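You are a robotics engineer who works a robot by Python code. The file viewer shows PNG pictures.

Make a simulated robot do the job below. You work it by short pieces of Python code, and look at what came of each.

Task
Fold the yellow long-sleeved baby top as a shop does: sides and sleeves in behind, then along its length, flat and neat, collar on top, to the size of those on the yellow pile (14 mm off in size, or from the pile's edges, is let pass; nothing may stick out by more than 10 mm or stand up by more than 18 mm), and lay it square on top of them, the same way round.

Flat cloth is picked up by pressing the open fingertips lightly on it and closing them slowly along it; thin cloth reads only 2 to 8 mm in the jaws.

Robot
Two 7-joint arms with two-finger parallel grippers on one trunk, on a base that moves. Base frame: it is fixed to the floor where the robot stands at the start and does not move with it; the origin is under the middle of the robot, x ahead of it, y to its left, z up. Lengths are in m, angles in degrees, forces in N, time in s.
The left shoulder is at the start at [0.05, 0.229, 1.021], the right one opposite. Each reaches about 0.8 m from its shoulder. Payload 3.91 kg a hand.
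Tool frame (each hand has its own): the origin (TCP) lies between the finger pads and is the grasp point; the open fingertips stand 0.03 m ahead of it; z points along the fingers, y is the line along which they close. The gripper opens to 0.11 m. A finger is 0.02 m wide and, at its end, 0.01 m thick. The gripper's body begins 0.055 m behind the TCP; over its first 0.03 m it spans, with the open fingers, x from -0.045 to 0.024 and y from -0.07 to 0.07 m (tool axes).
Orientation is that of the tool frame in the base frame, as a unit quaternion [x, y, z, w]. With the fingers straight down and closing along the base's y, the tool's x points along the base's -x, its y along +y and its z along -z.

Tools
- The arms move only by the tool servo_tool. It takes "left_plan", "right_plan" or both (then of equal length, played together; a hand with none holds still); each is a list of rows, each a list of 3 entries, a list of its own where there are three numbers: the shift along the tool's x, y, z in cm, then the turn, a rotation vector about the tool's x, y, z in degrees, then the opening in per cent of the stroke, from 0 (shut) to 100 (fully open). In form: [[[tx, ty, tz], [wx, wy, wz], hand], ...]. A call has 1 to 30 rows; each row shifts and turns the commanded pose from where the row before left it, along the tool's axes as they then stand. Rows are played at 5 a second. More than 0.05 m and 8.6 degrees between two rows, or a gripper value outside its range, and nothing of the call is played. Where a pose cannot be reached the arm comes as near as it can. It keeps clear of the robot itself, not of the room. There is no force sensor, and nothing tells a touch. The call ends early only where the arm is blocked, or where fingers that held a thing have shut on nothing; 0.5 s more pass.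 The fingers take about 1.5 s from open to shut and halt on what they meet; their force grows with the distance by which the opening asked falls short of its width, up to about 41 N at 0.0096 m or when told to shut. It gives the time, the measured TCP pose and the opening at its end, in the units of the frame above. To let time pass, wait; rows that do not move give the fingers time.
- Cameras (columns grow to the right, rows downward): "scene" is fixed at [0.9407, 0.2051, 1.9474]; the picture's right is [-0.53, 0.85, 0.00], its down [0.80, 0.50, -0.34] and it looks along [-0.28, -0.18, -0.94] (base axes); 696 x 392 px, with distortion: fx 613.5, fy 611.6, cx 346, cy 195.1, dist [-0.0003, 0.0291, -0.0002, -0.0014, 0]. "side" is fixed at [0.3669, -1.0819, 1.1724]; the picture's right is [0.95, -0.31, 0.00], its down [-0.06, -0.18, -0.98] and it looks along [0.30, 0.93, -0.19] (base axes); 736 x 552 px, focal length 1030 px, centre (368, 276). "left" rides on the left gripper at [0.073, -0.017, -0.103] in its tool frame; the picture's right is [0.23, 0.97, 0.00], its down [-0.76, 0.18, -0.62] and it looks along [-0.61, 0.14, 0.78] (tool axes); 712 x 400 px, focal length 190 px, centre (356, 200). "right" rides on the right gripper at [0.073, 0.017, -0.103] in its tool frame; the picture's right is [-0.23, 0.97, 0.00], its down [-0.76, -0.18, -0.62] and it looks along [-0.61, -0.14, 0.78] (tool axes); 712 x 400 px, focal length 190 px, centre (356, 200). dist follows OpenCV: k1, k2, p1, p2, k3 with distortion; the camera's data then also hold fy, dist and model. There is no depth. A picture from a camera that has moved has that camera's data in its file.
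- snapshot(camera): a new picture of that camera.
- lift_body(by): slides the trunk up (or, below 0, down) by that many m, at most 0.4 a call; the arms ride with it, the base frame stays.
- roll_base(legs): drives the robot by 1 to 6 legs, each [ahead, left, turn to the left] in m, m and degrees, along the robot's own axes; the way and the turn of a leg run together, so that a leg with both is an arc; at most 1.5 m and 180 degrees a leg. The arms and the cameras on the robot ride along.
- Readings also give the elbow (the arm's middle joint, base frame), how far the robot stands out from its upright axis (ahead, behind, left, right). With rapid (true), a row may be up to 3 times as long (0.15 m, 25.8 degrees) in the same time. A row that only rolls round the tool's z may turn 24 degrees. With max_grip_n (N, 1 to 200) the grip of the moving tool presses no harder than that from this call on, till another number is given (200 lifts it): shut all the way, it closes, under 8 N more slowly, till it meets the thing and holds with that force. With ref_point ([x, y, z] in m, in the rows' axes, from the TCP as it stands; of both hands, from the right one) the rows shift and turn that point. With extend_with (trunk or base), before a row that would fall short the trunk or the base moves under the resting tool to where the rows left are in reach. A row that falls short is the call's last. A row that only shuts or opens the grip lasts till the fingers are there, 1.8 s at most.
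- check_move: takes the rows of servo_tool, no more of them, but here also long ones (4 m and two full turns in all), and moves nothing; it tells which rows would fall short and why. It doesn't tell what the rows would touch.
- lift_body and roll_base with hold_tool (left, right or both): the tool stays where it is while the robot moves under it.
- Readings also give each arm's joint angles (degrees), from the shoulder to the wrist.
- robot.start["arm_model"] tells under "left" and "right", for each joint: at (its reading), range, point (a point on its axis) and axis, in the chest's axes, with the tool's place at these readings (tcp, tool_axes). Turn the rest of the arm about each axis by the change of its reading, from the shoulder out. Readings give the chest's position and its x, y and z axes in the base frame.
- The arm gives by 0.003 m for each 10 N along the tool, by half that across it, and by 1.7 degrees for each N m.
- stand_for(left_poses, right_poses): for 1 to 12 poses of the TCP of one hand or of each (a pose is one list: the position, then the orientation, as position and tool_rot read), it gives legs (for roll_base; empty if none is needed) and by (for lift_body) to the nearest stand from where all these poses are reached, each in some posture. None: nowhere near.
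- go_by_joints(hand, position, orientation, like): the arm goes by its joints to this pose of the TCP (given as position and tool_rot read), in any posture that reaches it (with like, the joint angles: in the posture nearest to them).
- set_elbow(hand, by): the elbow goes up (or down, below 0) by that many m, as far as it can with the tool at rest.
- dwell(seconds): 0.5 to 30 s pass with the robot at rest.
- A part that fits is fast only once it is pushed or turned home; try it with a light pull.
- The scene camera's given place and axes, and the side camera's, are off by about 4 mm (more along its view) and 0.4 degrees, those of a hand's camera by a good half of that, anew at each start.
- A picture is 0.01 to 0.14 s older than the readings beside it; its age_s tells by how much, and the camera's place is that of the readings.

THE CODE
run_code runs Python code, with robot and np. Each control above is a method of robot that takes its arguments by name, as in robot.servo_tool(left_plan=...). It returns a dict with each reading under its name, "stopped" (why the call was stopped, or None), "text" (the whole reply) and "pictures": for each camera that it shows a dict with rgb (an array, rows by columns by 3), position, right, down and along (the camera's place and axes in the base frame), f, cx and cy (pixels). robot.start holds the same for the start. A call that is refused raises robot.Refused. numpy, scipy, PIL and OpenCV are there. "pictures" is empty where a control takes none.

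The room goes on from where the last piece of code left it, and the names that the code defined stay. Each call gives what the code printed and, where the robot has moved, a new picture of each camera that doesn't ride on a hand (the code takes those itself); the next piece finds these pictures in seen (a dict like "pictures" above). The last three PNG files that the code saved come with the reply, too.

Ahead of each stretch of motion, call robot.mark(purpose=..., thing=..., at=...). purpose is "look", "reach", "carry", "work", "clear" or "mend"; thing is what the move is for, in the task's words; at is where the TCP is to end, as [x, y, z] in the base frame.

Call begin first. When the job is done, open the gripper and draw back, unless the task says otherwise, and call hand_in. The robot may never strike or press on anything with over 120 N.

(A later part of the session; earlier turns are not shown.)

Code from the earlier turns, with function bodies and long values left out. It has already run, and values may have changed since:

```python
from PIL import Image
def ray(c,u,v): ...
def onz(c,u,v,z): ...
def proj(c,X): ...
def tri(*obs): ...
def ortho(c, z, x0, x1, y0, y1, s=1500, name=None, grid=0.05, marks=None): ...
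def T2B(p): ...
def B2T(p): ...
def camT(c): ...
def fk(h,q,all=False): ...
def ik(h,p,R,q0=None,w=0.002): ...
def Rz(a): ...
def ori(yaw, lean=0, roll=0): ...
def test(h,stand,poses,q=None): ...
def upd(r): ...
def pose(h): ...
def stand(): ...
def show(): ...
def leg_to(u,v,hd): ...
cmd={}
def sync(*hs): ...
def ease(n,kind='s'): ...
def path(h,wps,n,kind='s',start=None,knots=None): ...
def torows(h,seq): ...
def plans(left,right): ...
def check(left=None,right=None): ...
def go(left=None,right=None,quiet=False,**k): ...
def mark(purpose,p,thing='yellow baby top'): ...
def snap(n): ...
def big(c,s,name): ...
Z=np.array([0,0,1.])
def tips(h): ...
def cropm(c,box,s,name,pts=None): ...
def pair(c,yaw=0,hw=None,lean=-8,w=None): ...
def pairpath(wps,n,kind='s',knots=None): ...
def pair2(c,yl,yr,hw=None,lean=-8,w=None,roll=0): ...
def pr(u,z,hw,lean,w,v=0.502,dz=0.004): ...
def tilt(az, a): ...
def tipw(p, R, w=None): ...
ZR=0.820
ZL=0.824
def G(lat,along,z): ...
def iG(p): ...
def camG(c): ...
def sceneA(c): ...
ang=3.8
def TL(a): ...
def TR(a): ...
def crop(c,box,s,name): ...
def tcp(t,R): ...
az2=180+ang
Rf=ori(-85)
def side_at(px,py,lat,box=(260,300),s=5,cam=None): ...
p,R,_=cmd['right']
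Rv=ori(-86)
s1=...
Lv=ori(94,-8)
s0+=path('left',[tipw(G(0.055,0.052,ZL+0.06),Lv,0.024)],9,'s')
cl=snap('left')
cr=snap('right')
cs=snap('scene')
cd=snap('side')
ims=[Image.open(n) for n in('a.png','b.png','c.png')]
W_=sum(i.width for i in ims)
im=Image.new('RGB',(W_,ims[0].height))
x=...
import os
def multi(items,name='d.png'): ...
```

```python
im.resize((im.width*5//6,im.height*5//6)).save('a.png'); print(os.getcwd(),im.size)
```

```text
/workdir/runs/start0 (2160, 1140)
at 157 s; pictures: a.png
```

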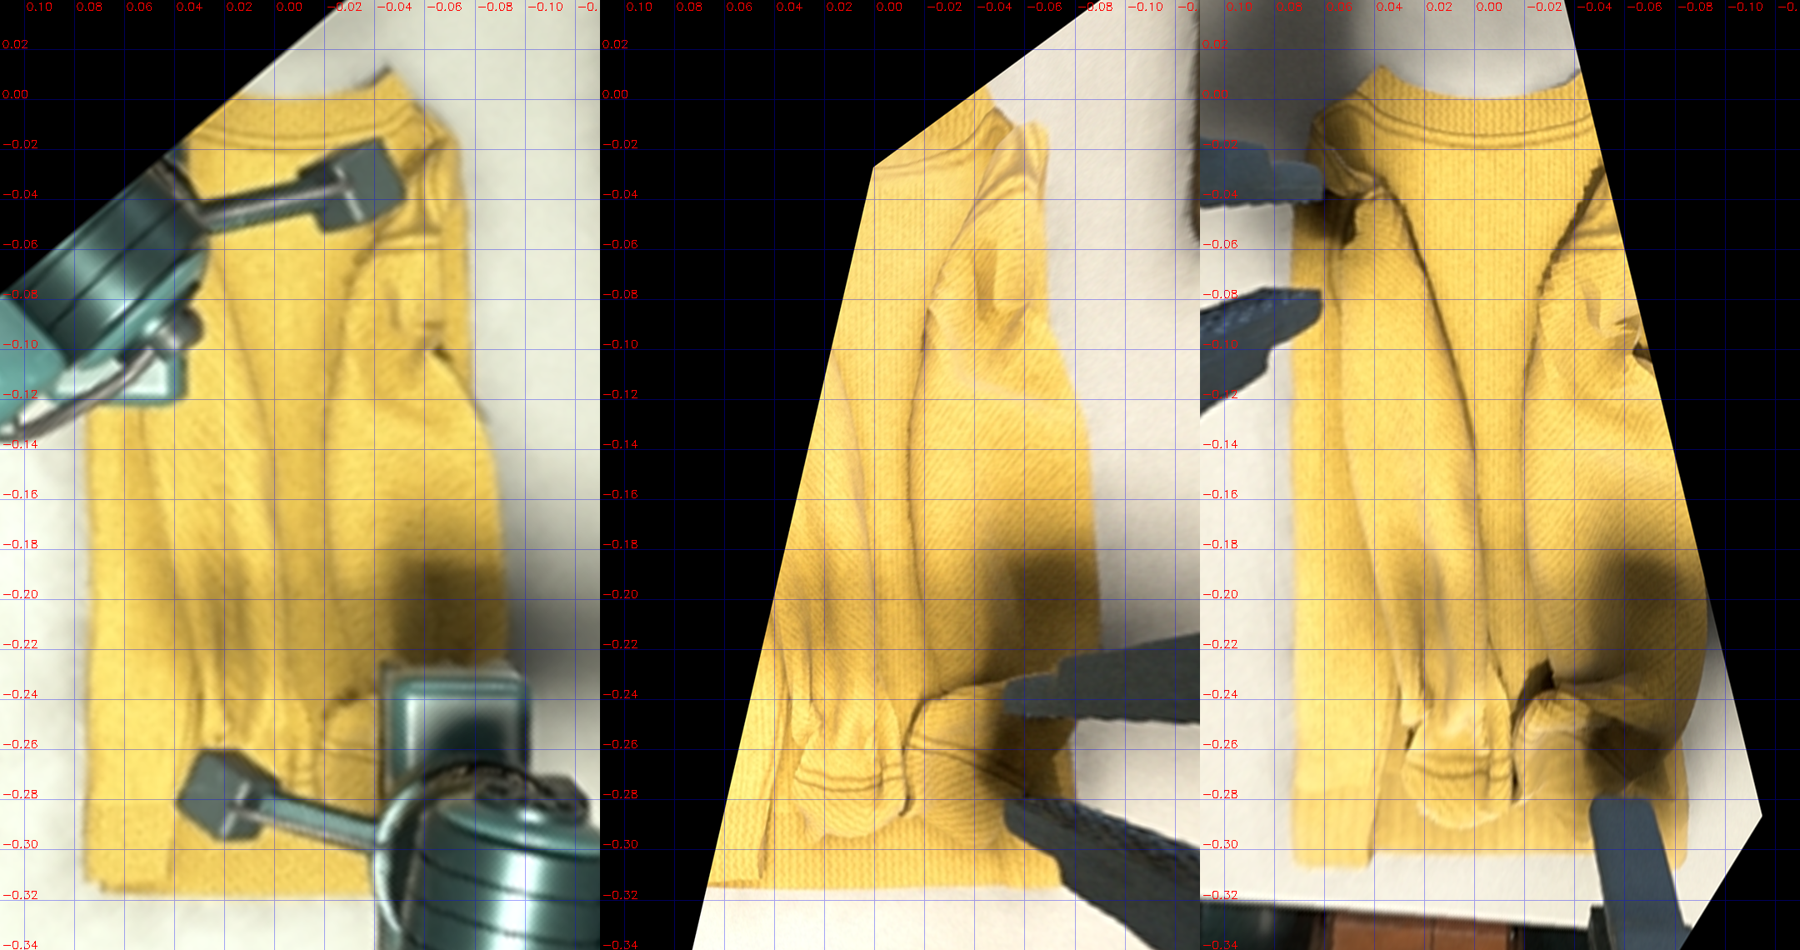

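```python
Lv=ori(94,-5)
s0=path('left',[tipw(G(0.047,0.052,ZL+0.035),Lv,0.024),tipw(G(0.046,0.052,ZL+0.007),Lv,0.024)],10,'s')
s1=path('right',[tipw(G(-0.050,0.205,ZR+0.034),Rv,0.024),tipw(G(-0.050,0.195,ZR+0.0075),Rv,0.024)],10,'s')
s1+=path('right',[tipw(G(-0.029,0.195,ZR+0.007),Rv,0.024)],6,'s',start=s1[-1])
s0+=[s0[-1]]*6
check(s0,s1)
mark('work',s1[-1][0],'right sleeve of the yellow baby top')
r=go(s0,s1); show()
cl=snap('left'); cr=snap('right'); cs=snap('scene'); cd=snap('side')
multi([(camG(sceneA(cs)),0.834,-0.34,0.04,-0.13,0.11,2500),(camG(cr),0.832,-0.34,0.04,-0.13,0.11,2500),(camG(cl),0.836,-0.34,0.04,-0.13,0.11,2500)],'a.png')
crop(cd,(260,300,560,420),5,'b.png'); big(cr,2,'c.png')
```

```text
left_plan 16 max step cm 0.7 deg 0.7
right_plan 16 max step cm 1.1 deg 0.0
every row is in reach
left off mm [ 0.5 -1.3  1.2] deg 0.2 w 0.0239
right off mm [ 0.3 -0.3 -1. ] deg 0.2 w 0.0221
t 160.4 stopped None stand [-0.282  0.516  0.6    1.101]
left [0.3084 0.5613 0.8621] z [ 0.004 -0.091 -0.996] y [-0.998 -0.069  0.002] w 0.0239 [94.2, 5.5, -111.6, 51.4, -69.3, 72.7, -44.6]
right [0.1707 0.4753 0.856 ] z [-0.002 -0.003 -1.   ] y [ 0.998  0.068 -0.003] w 0.0221 [94.4, 20.6, -105.4, 94.7, -86.8, 76.1, -20.1]
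at 161 s; pictures: scene, side, a.png, b.png, c.png
```

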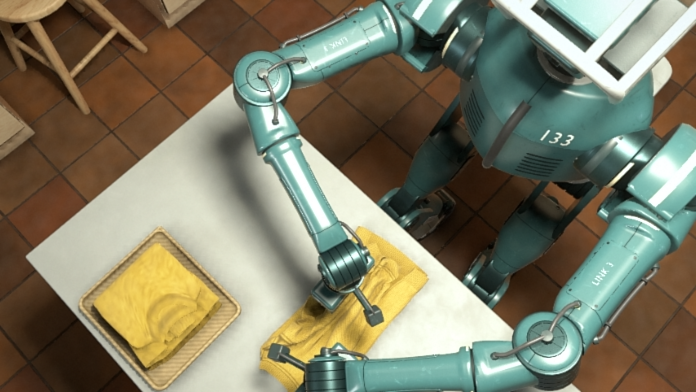

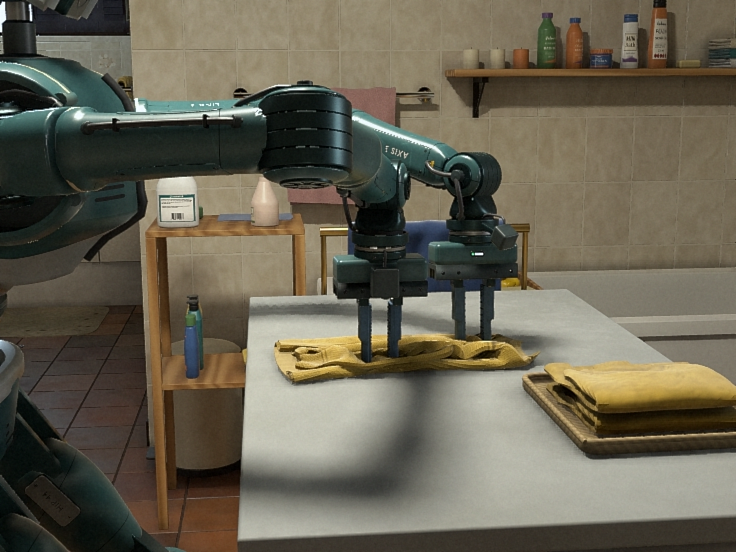

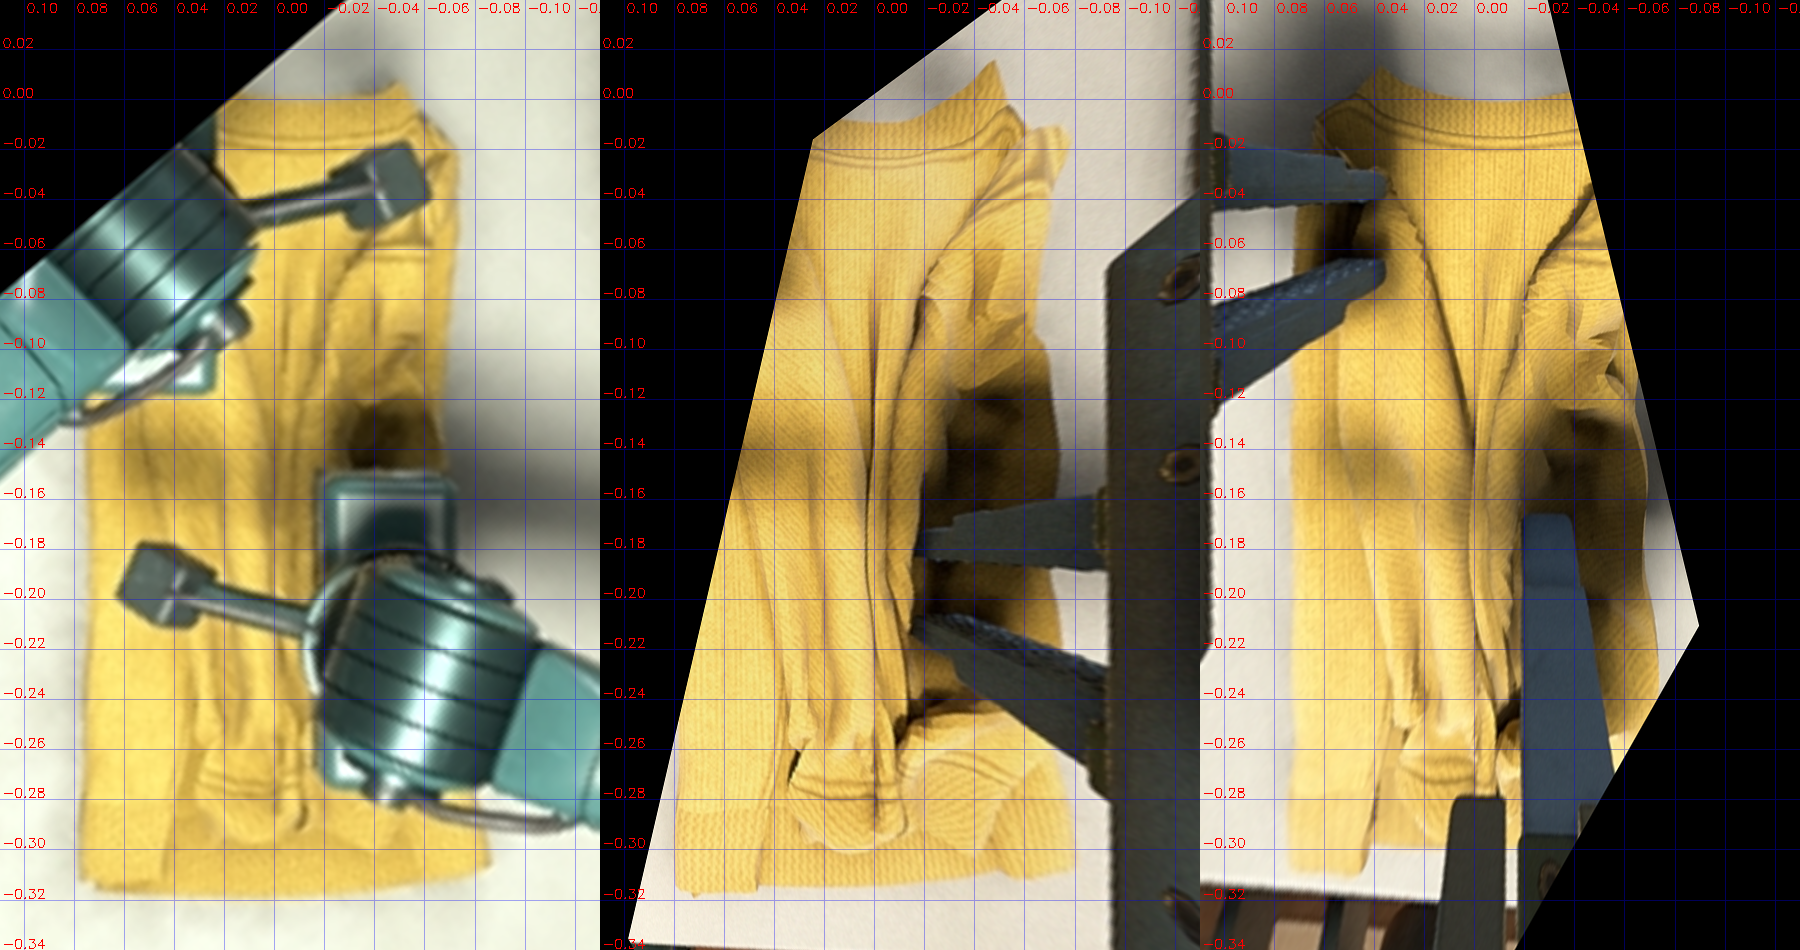

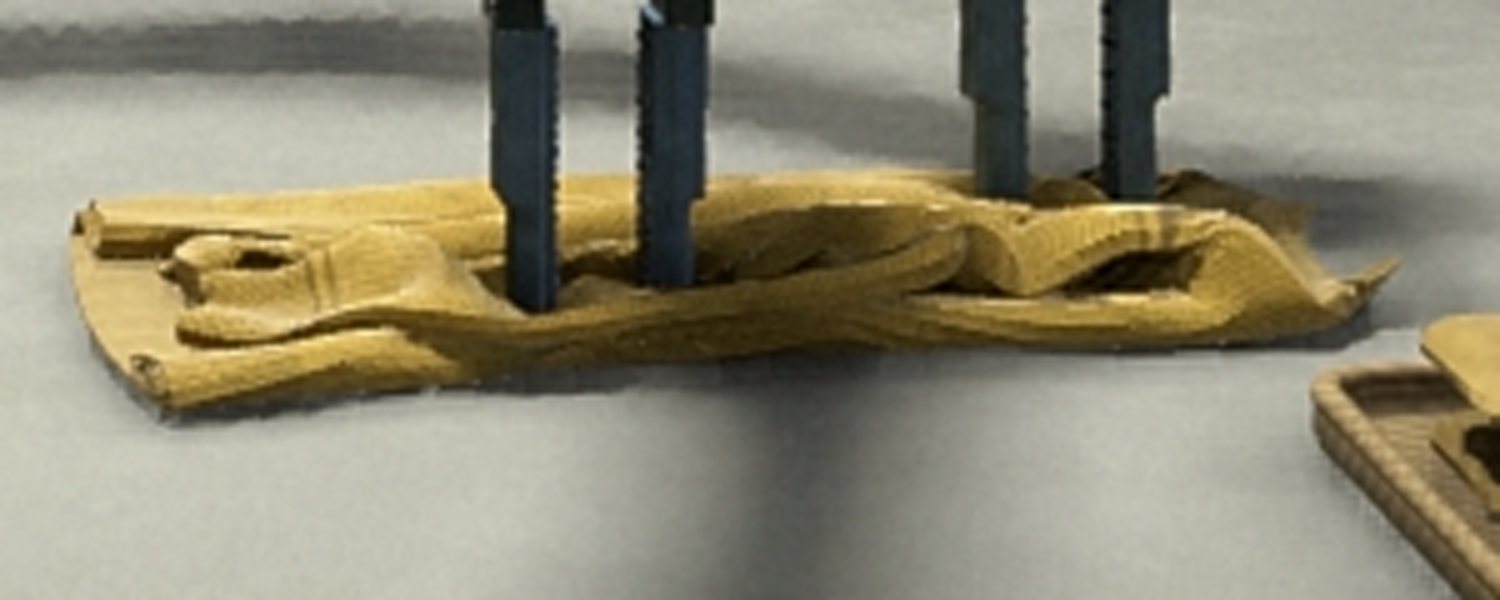

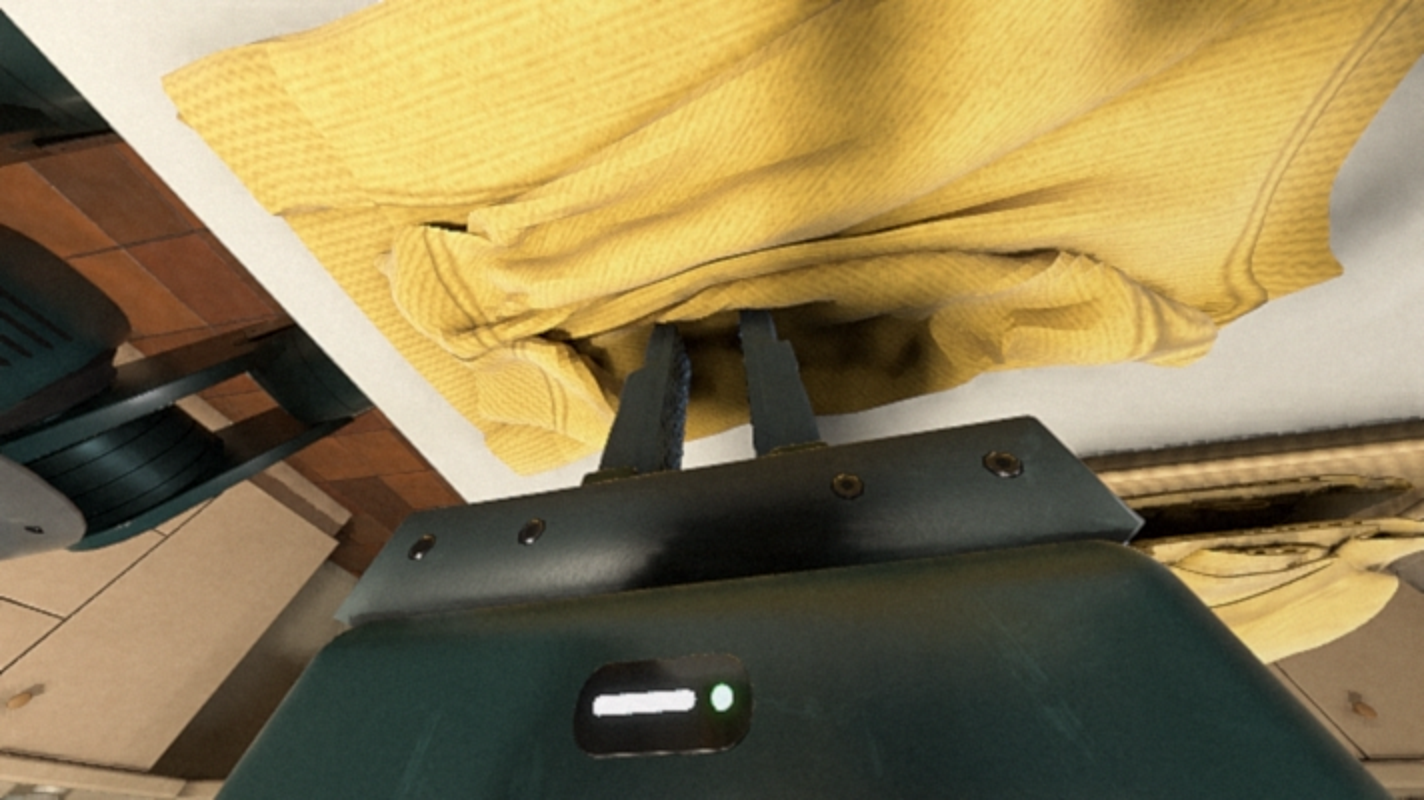

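```python
s1=path('right',[tipw(G(-0.050,0.196,ZR+0.006),Rv,0.024)],6,'s')
s1+=path('right',[tipw(G(-0.049,0.200,ZR+0.030),Rv,0.026),tipw(G(-0.045,0.240,ZR+0.042),Rv,0.036)],7,'s',start=s1[-1])
mark('mend',s1[-1][0],'right sleeve of the yellow baby top')
r=go(None,s1); show()
cl=snap('left'); cr=snap('right'); cs=snap('scene'); cd=snap('side')
multi([(camG(sceneA(cs)),0.834,-0.34,0.04,-0.13,0.11,2500),(camG(cr),0.832,-0.34,0.04,-0.13,0.11,2500),(camG(cl),0.836,-0.34,0.04,-0.13,0.11,2500)],'a.png')
crop(cd,(260,300,560,420),5,'b.png'); big(cr,2,'c.png')
```

```text
right off mm [ 0.3 -0.1 -1.6] deg 0.1 w 0.035
t 163.6 stopped None stand [-0.282  0.516  0.6    1.101]
left [0.3085 0.5612 0.862 ] z [ 0.004 -0.091 -0.996] y [-0.998 -0.069  0.002] w 0.0239 [94.2, 5.5, -111.6, 51.4, -69.3, 72.6, -44.6]
right [0.1268 0.4566 0.8904] z [ 0.  0. -1.] y [0.998 0.068 0.   ] w 0.035 [99.3, 26.8, -104.4, 108.0, -85.1, 77.7, -13.6]
at 164 s; pictures: scene, side, a.png, b.png, c.png
```

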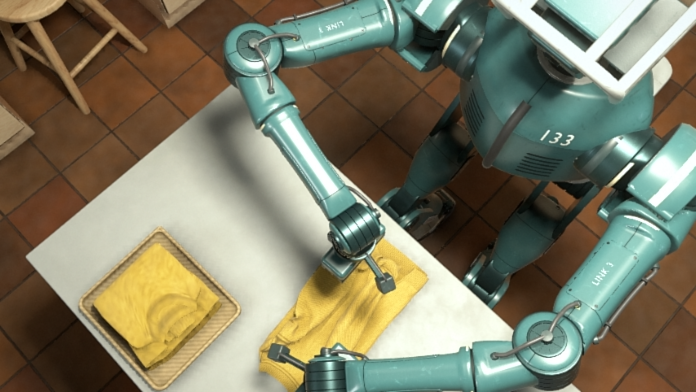

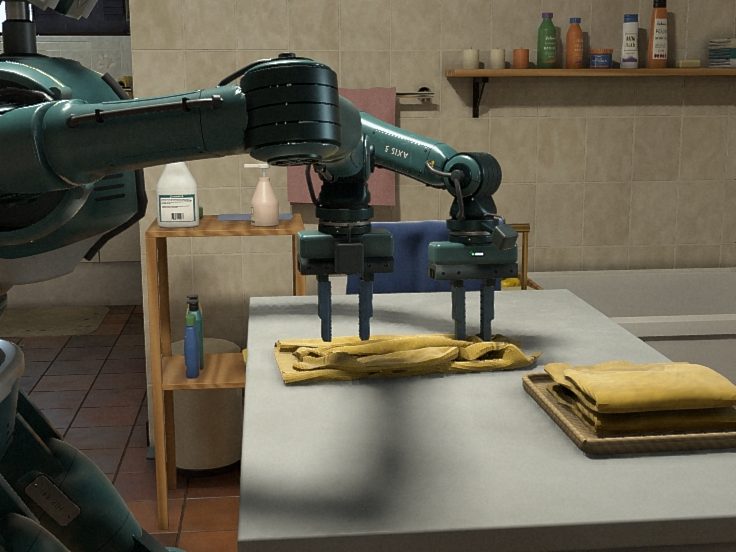

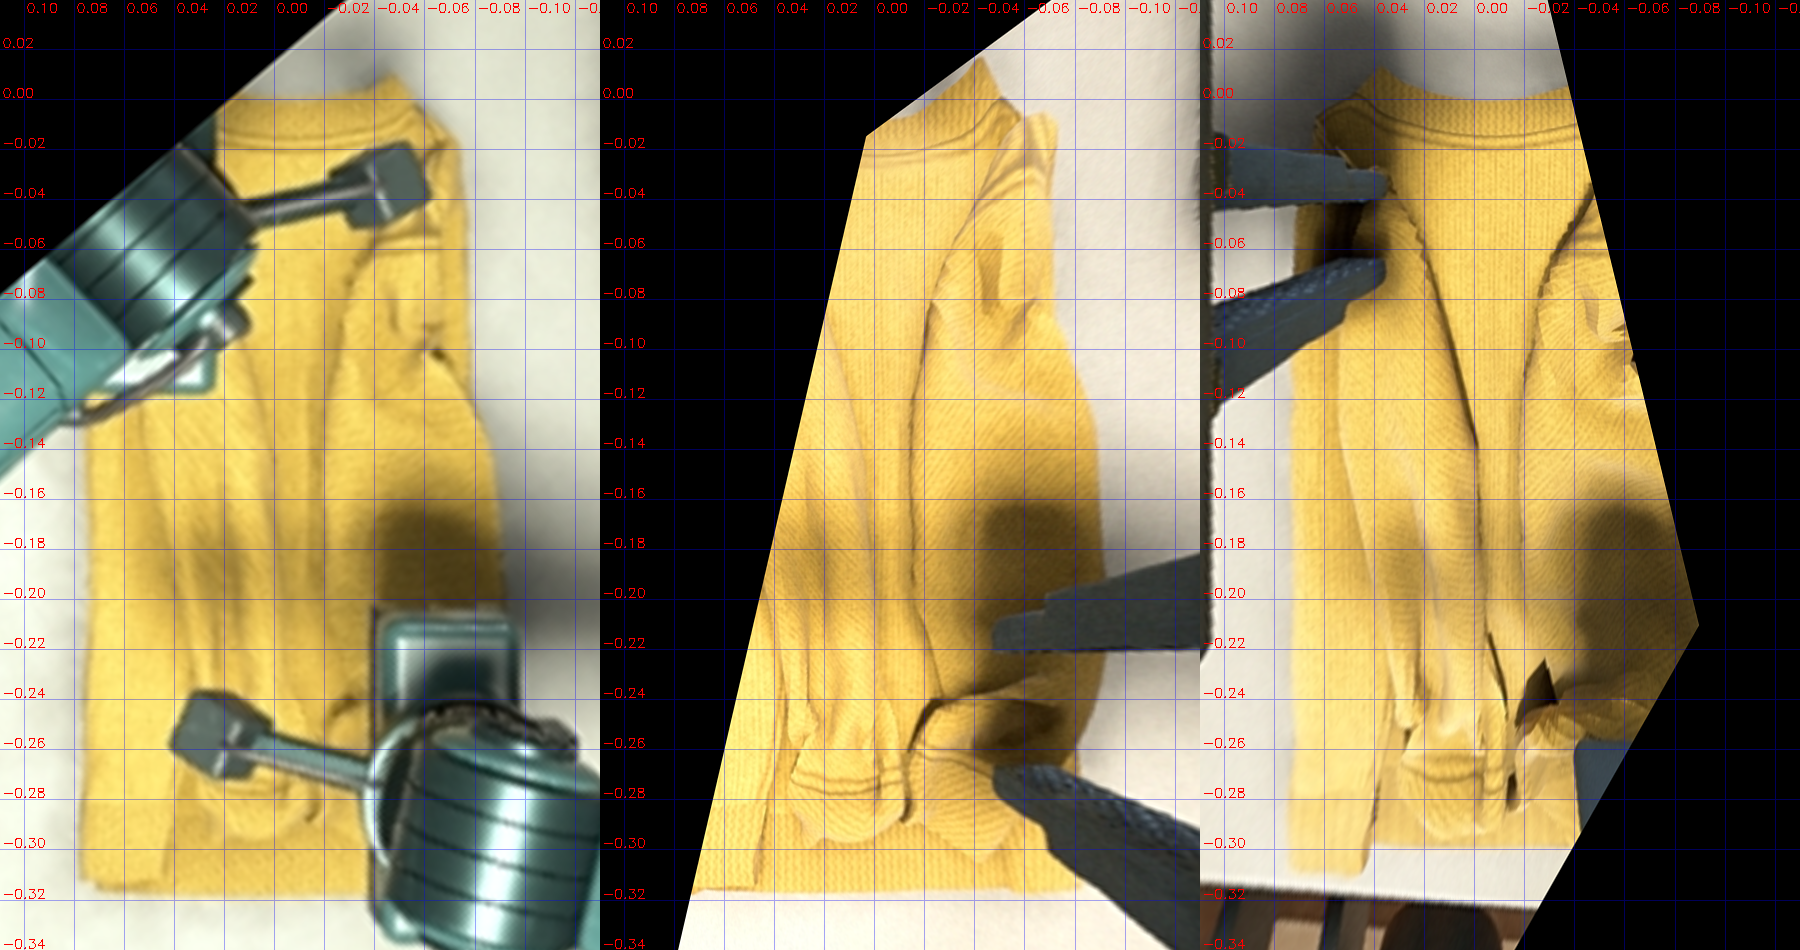

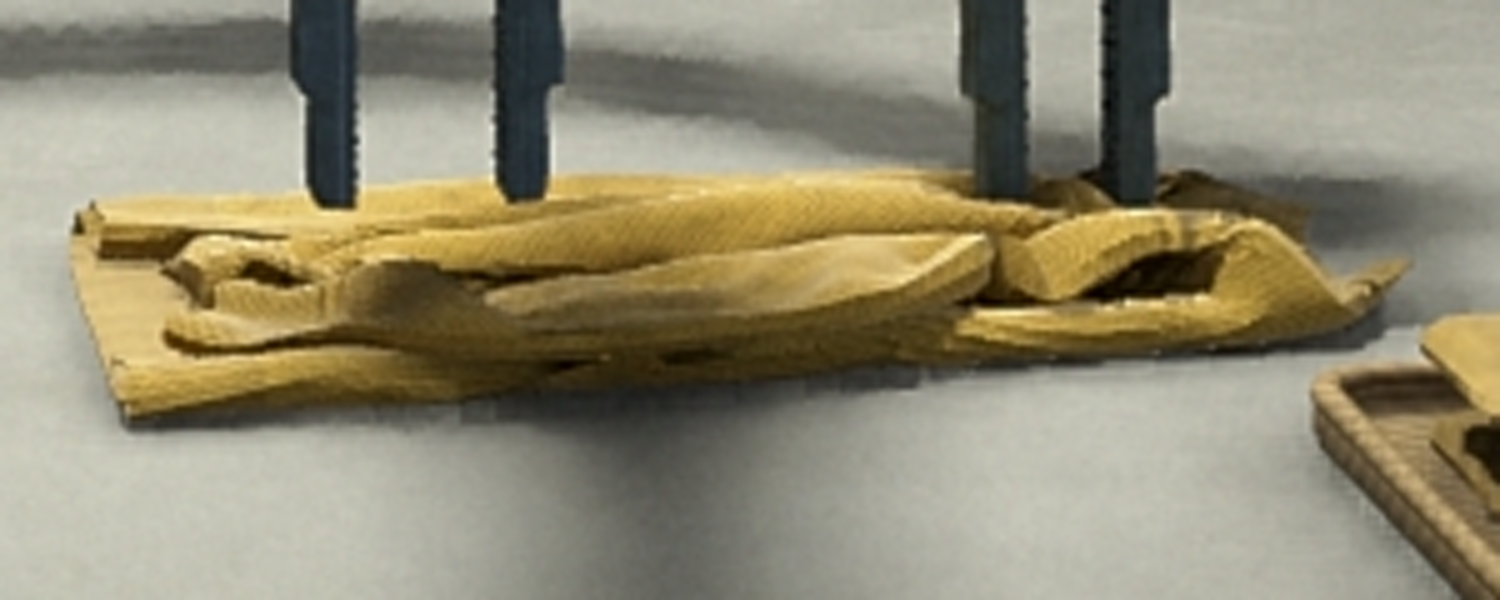

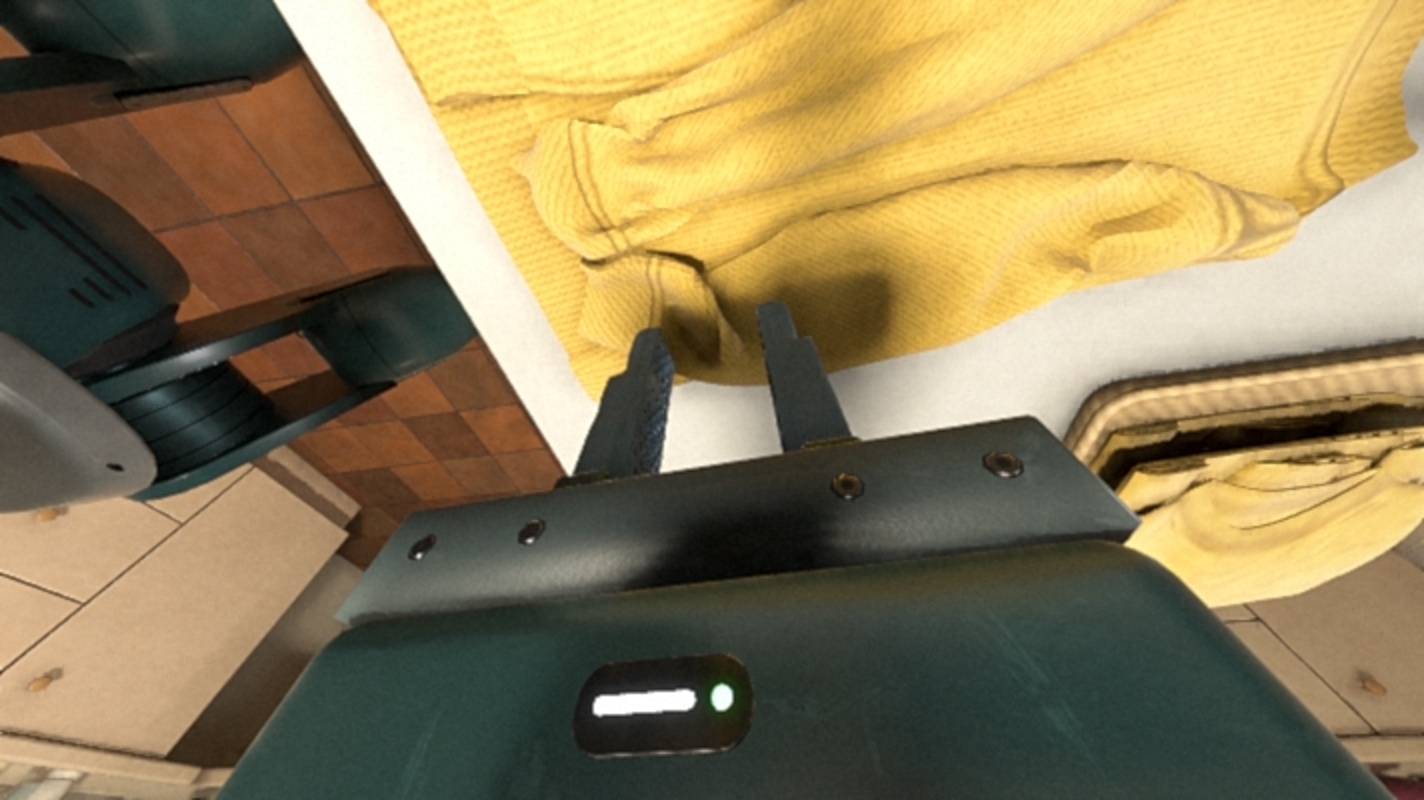

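```python
Rh=ori(-83)
s1=path('right',[tipw(G(-0.053,0.241,ZR+0.0125),Rh,0.036)],5,'s')
s1+=path('right',[tipw(G(-0.053,0.238,ZR+0.0125),Rh,0.0)],8,'l',start=s1[-1])
s1+=path('right',[tipw(G(-0.050,0.239,ZR+0.030),ori(-85)),tipw(G(-0.030,0.243,ZR+0.030),ori(-94))],8,'s',start=s1[-1])
mark('work',s1[-1][0],'right sleeve of the yellow baby top')
r=go(None,s1); show()
cl=snap('left'); cr=snap('right'); cs=snap('scene'); cd=snap('side')
multi([(camG(sceneA(cs)),0.834,-0.34,0.04,-0.13,0.11,2500),(camG(cr),0.836,-0.34,0.04,-0.13,0.11,2500),(camG(cl),0.840,-0.34,0.04,-0.13,0.11,2500)],'a.png')
crop(cd,(260,300,560,420),5,'b.png'); big(cr,2,'c.png')
```

```text
right off mm [ 0.3  0.3 -1. ] deg 0.2 w 0.0034
t 175.0 stopped None stand [-0.282  0.516  0.6    1.101]
left [0.3085 0.5612 0.862 ] z [ 0.004 -0.091 -0.996] y [-0.998 -0.069  0.002] w 0.0239 [94.2, 5.5, -111.6, 51.4, -69.3, 72.6, -44.6]
right [0.1228 0.4718 0.879 ] z [ 0.    -0.003 -1.   ] y [ 0.998 -0.07   0.   ] w 0.0034 [97.7, 23.8, -104.6, 106.8, -86.5, 77.3, -3.7]
at 175 s; pictures: scene, side, a.png, b.png, c.png
```

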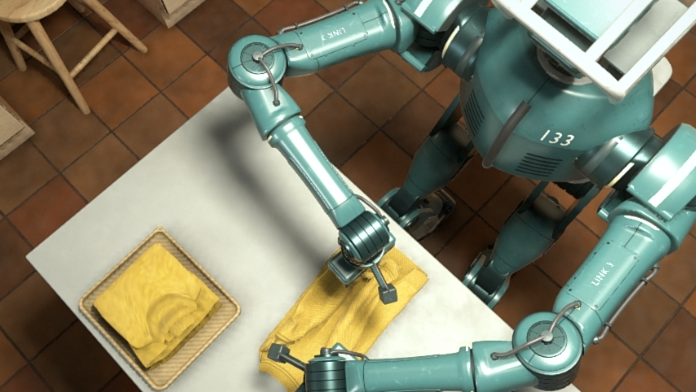

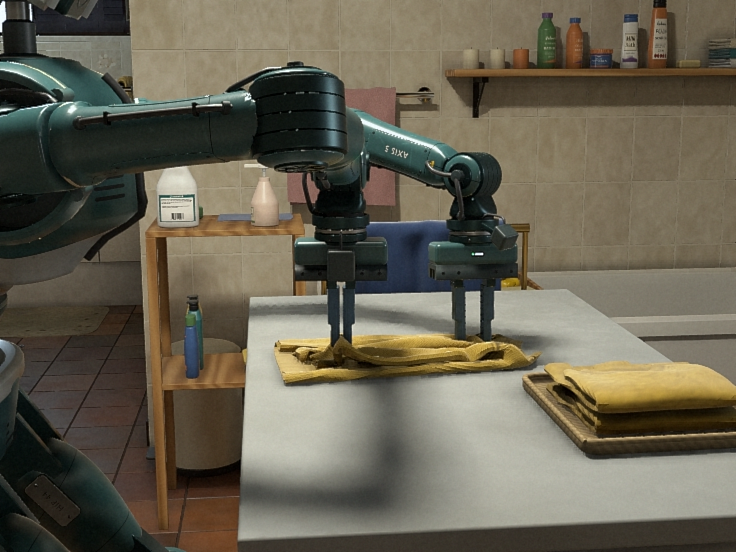

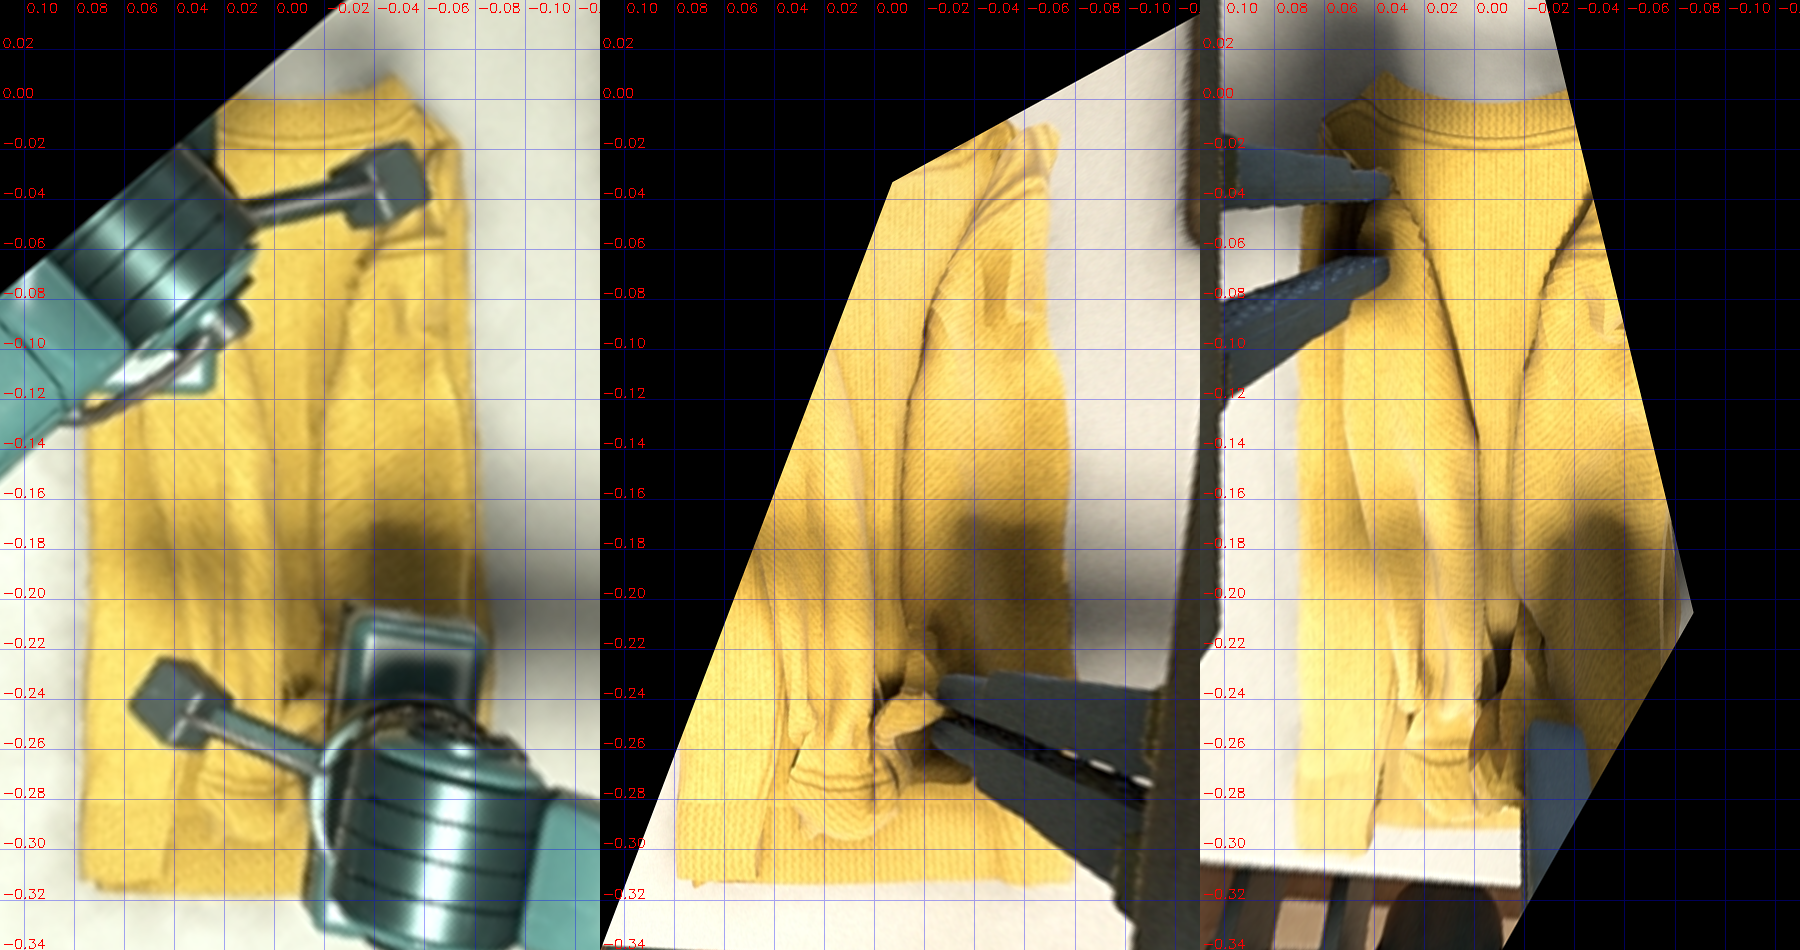

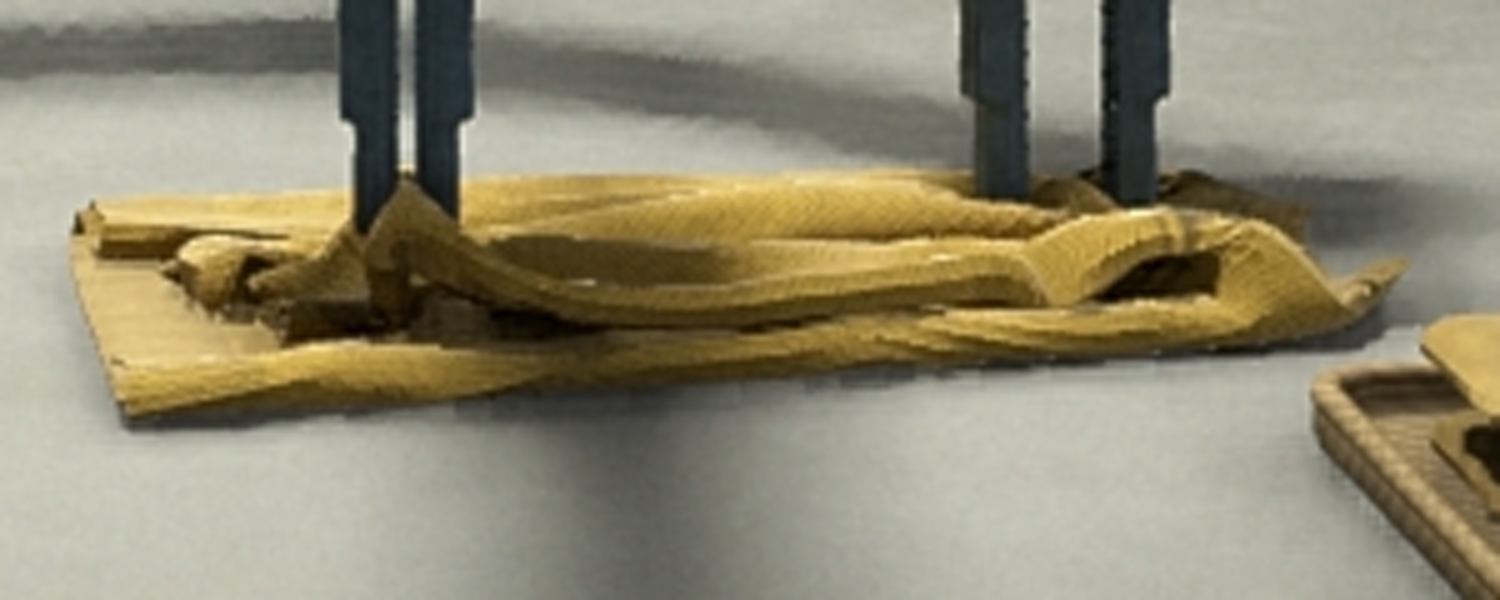

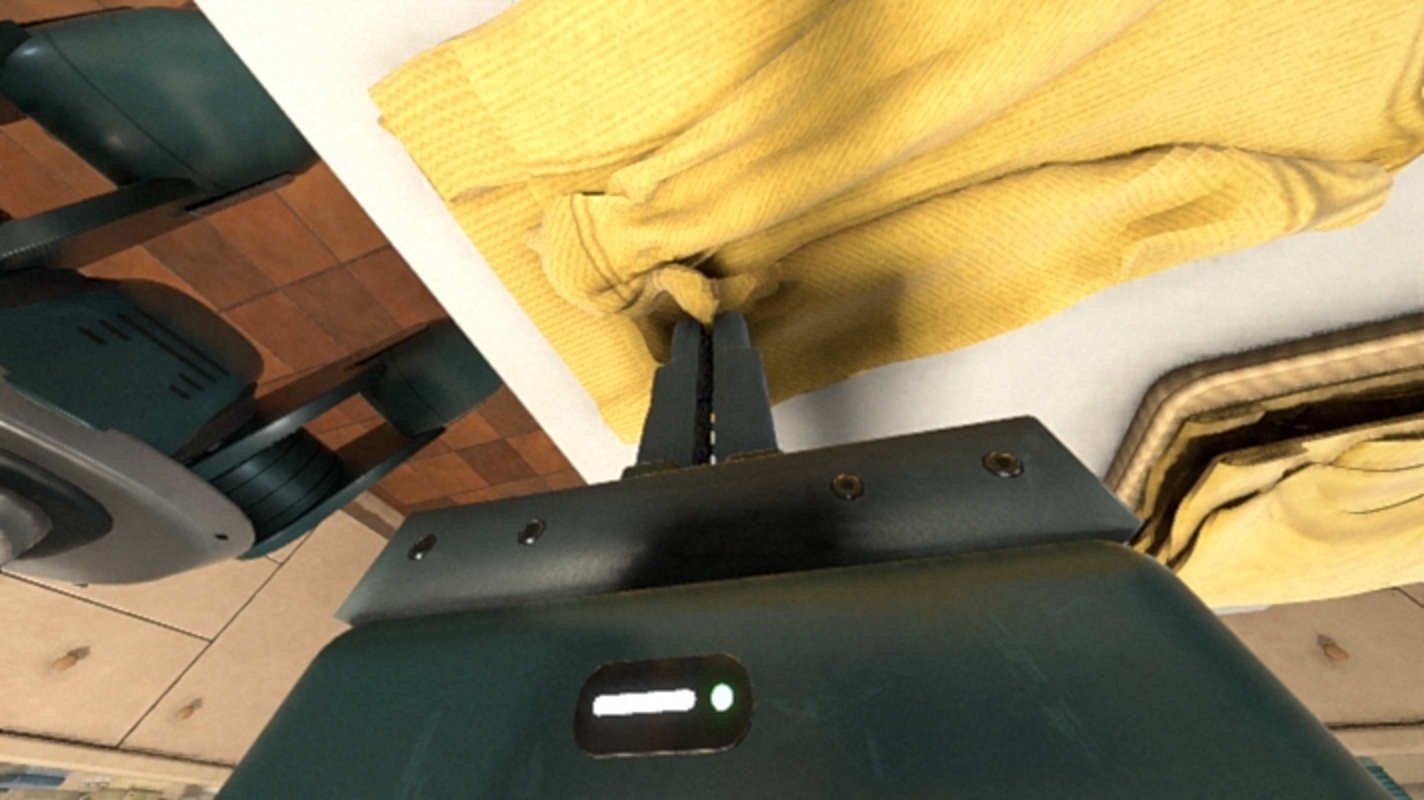

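```python
Rk=ori(-91)
wp=[tipw(G(-0.031,0.236,ZR+0.052),tilt(ang,18)@Rk),tipw(G(-0.031,0.234,ZR+0.044),tilt(ang,38)@Rk),tipw(G(-0.031,0.243,ZR+0.026),tilt(ang,45)@Rk),tipw(G(-0.031,0.249,ZR+0.019),tilt(ang,47)@Rk)]
s1=path('right',wp,15,'s',knots=[0.35,0.62,0.86,1])
check(None,s1)
mark('work',s1[-1][0],'right cuff of the yellow baby top')
r=go(None,s1); show()
cl=snap('left'); cr=snap('right'); cs=snap('scene'); cd=snap('side')
multi([(camG(sceneA(cs)),0.834,-0.34,0.04,-0.13,0.11,2500),(camG(cr),0.836,-0.34,0.04,-0.13,0.11,2500),(camG(cl),0.840,-0.34,0.04,-0.13,0.11,2500)],'a.png')
crop(cd,(260,300,560,420),5,'b.png'); big(cr,2,'c.png')
```

```text
right_plan 15 max step cm 0.8 deg 6.5
every row is in reach
right off mm [ 0.4  0.3 -1.8] deg 0.5 w 0.0034
t 178.4 stopped None stand [-0.282  0.516  0.6    1.101]
left [0.3086 0.5614 0.8617] z [ 0.004 -0.091 -0.996] y [-0.998 -0.069  0.002] w 0.0239 [94.2, 5.5, -111.6, 51.3, -69.3, 72.6, -44.6]
right [0.0951 0.469  0.8577] z [ 0.725  0.05  -0.687] y [ 0.689 -0.034  0.724] w 0.0034 [96.4, 17.0, -122.2, 134.2, -148.4, 89.4, 40.8]
at 179 s; pictures: scene, side, a.png, b.png, c.png
```

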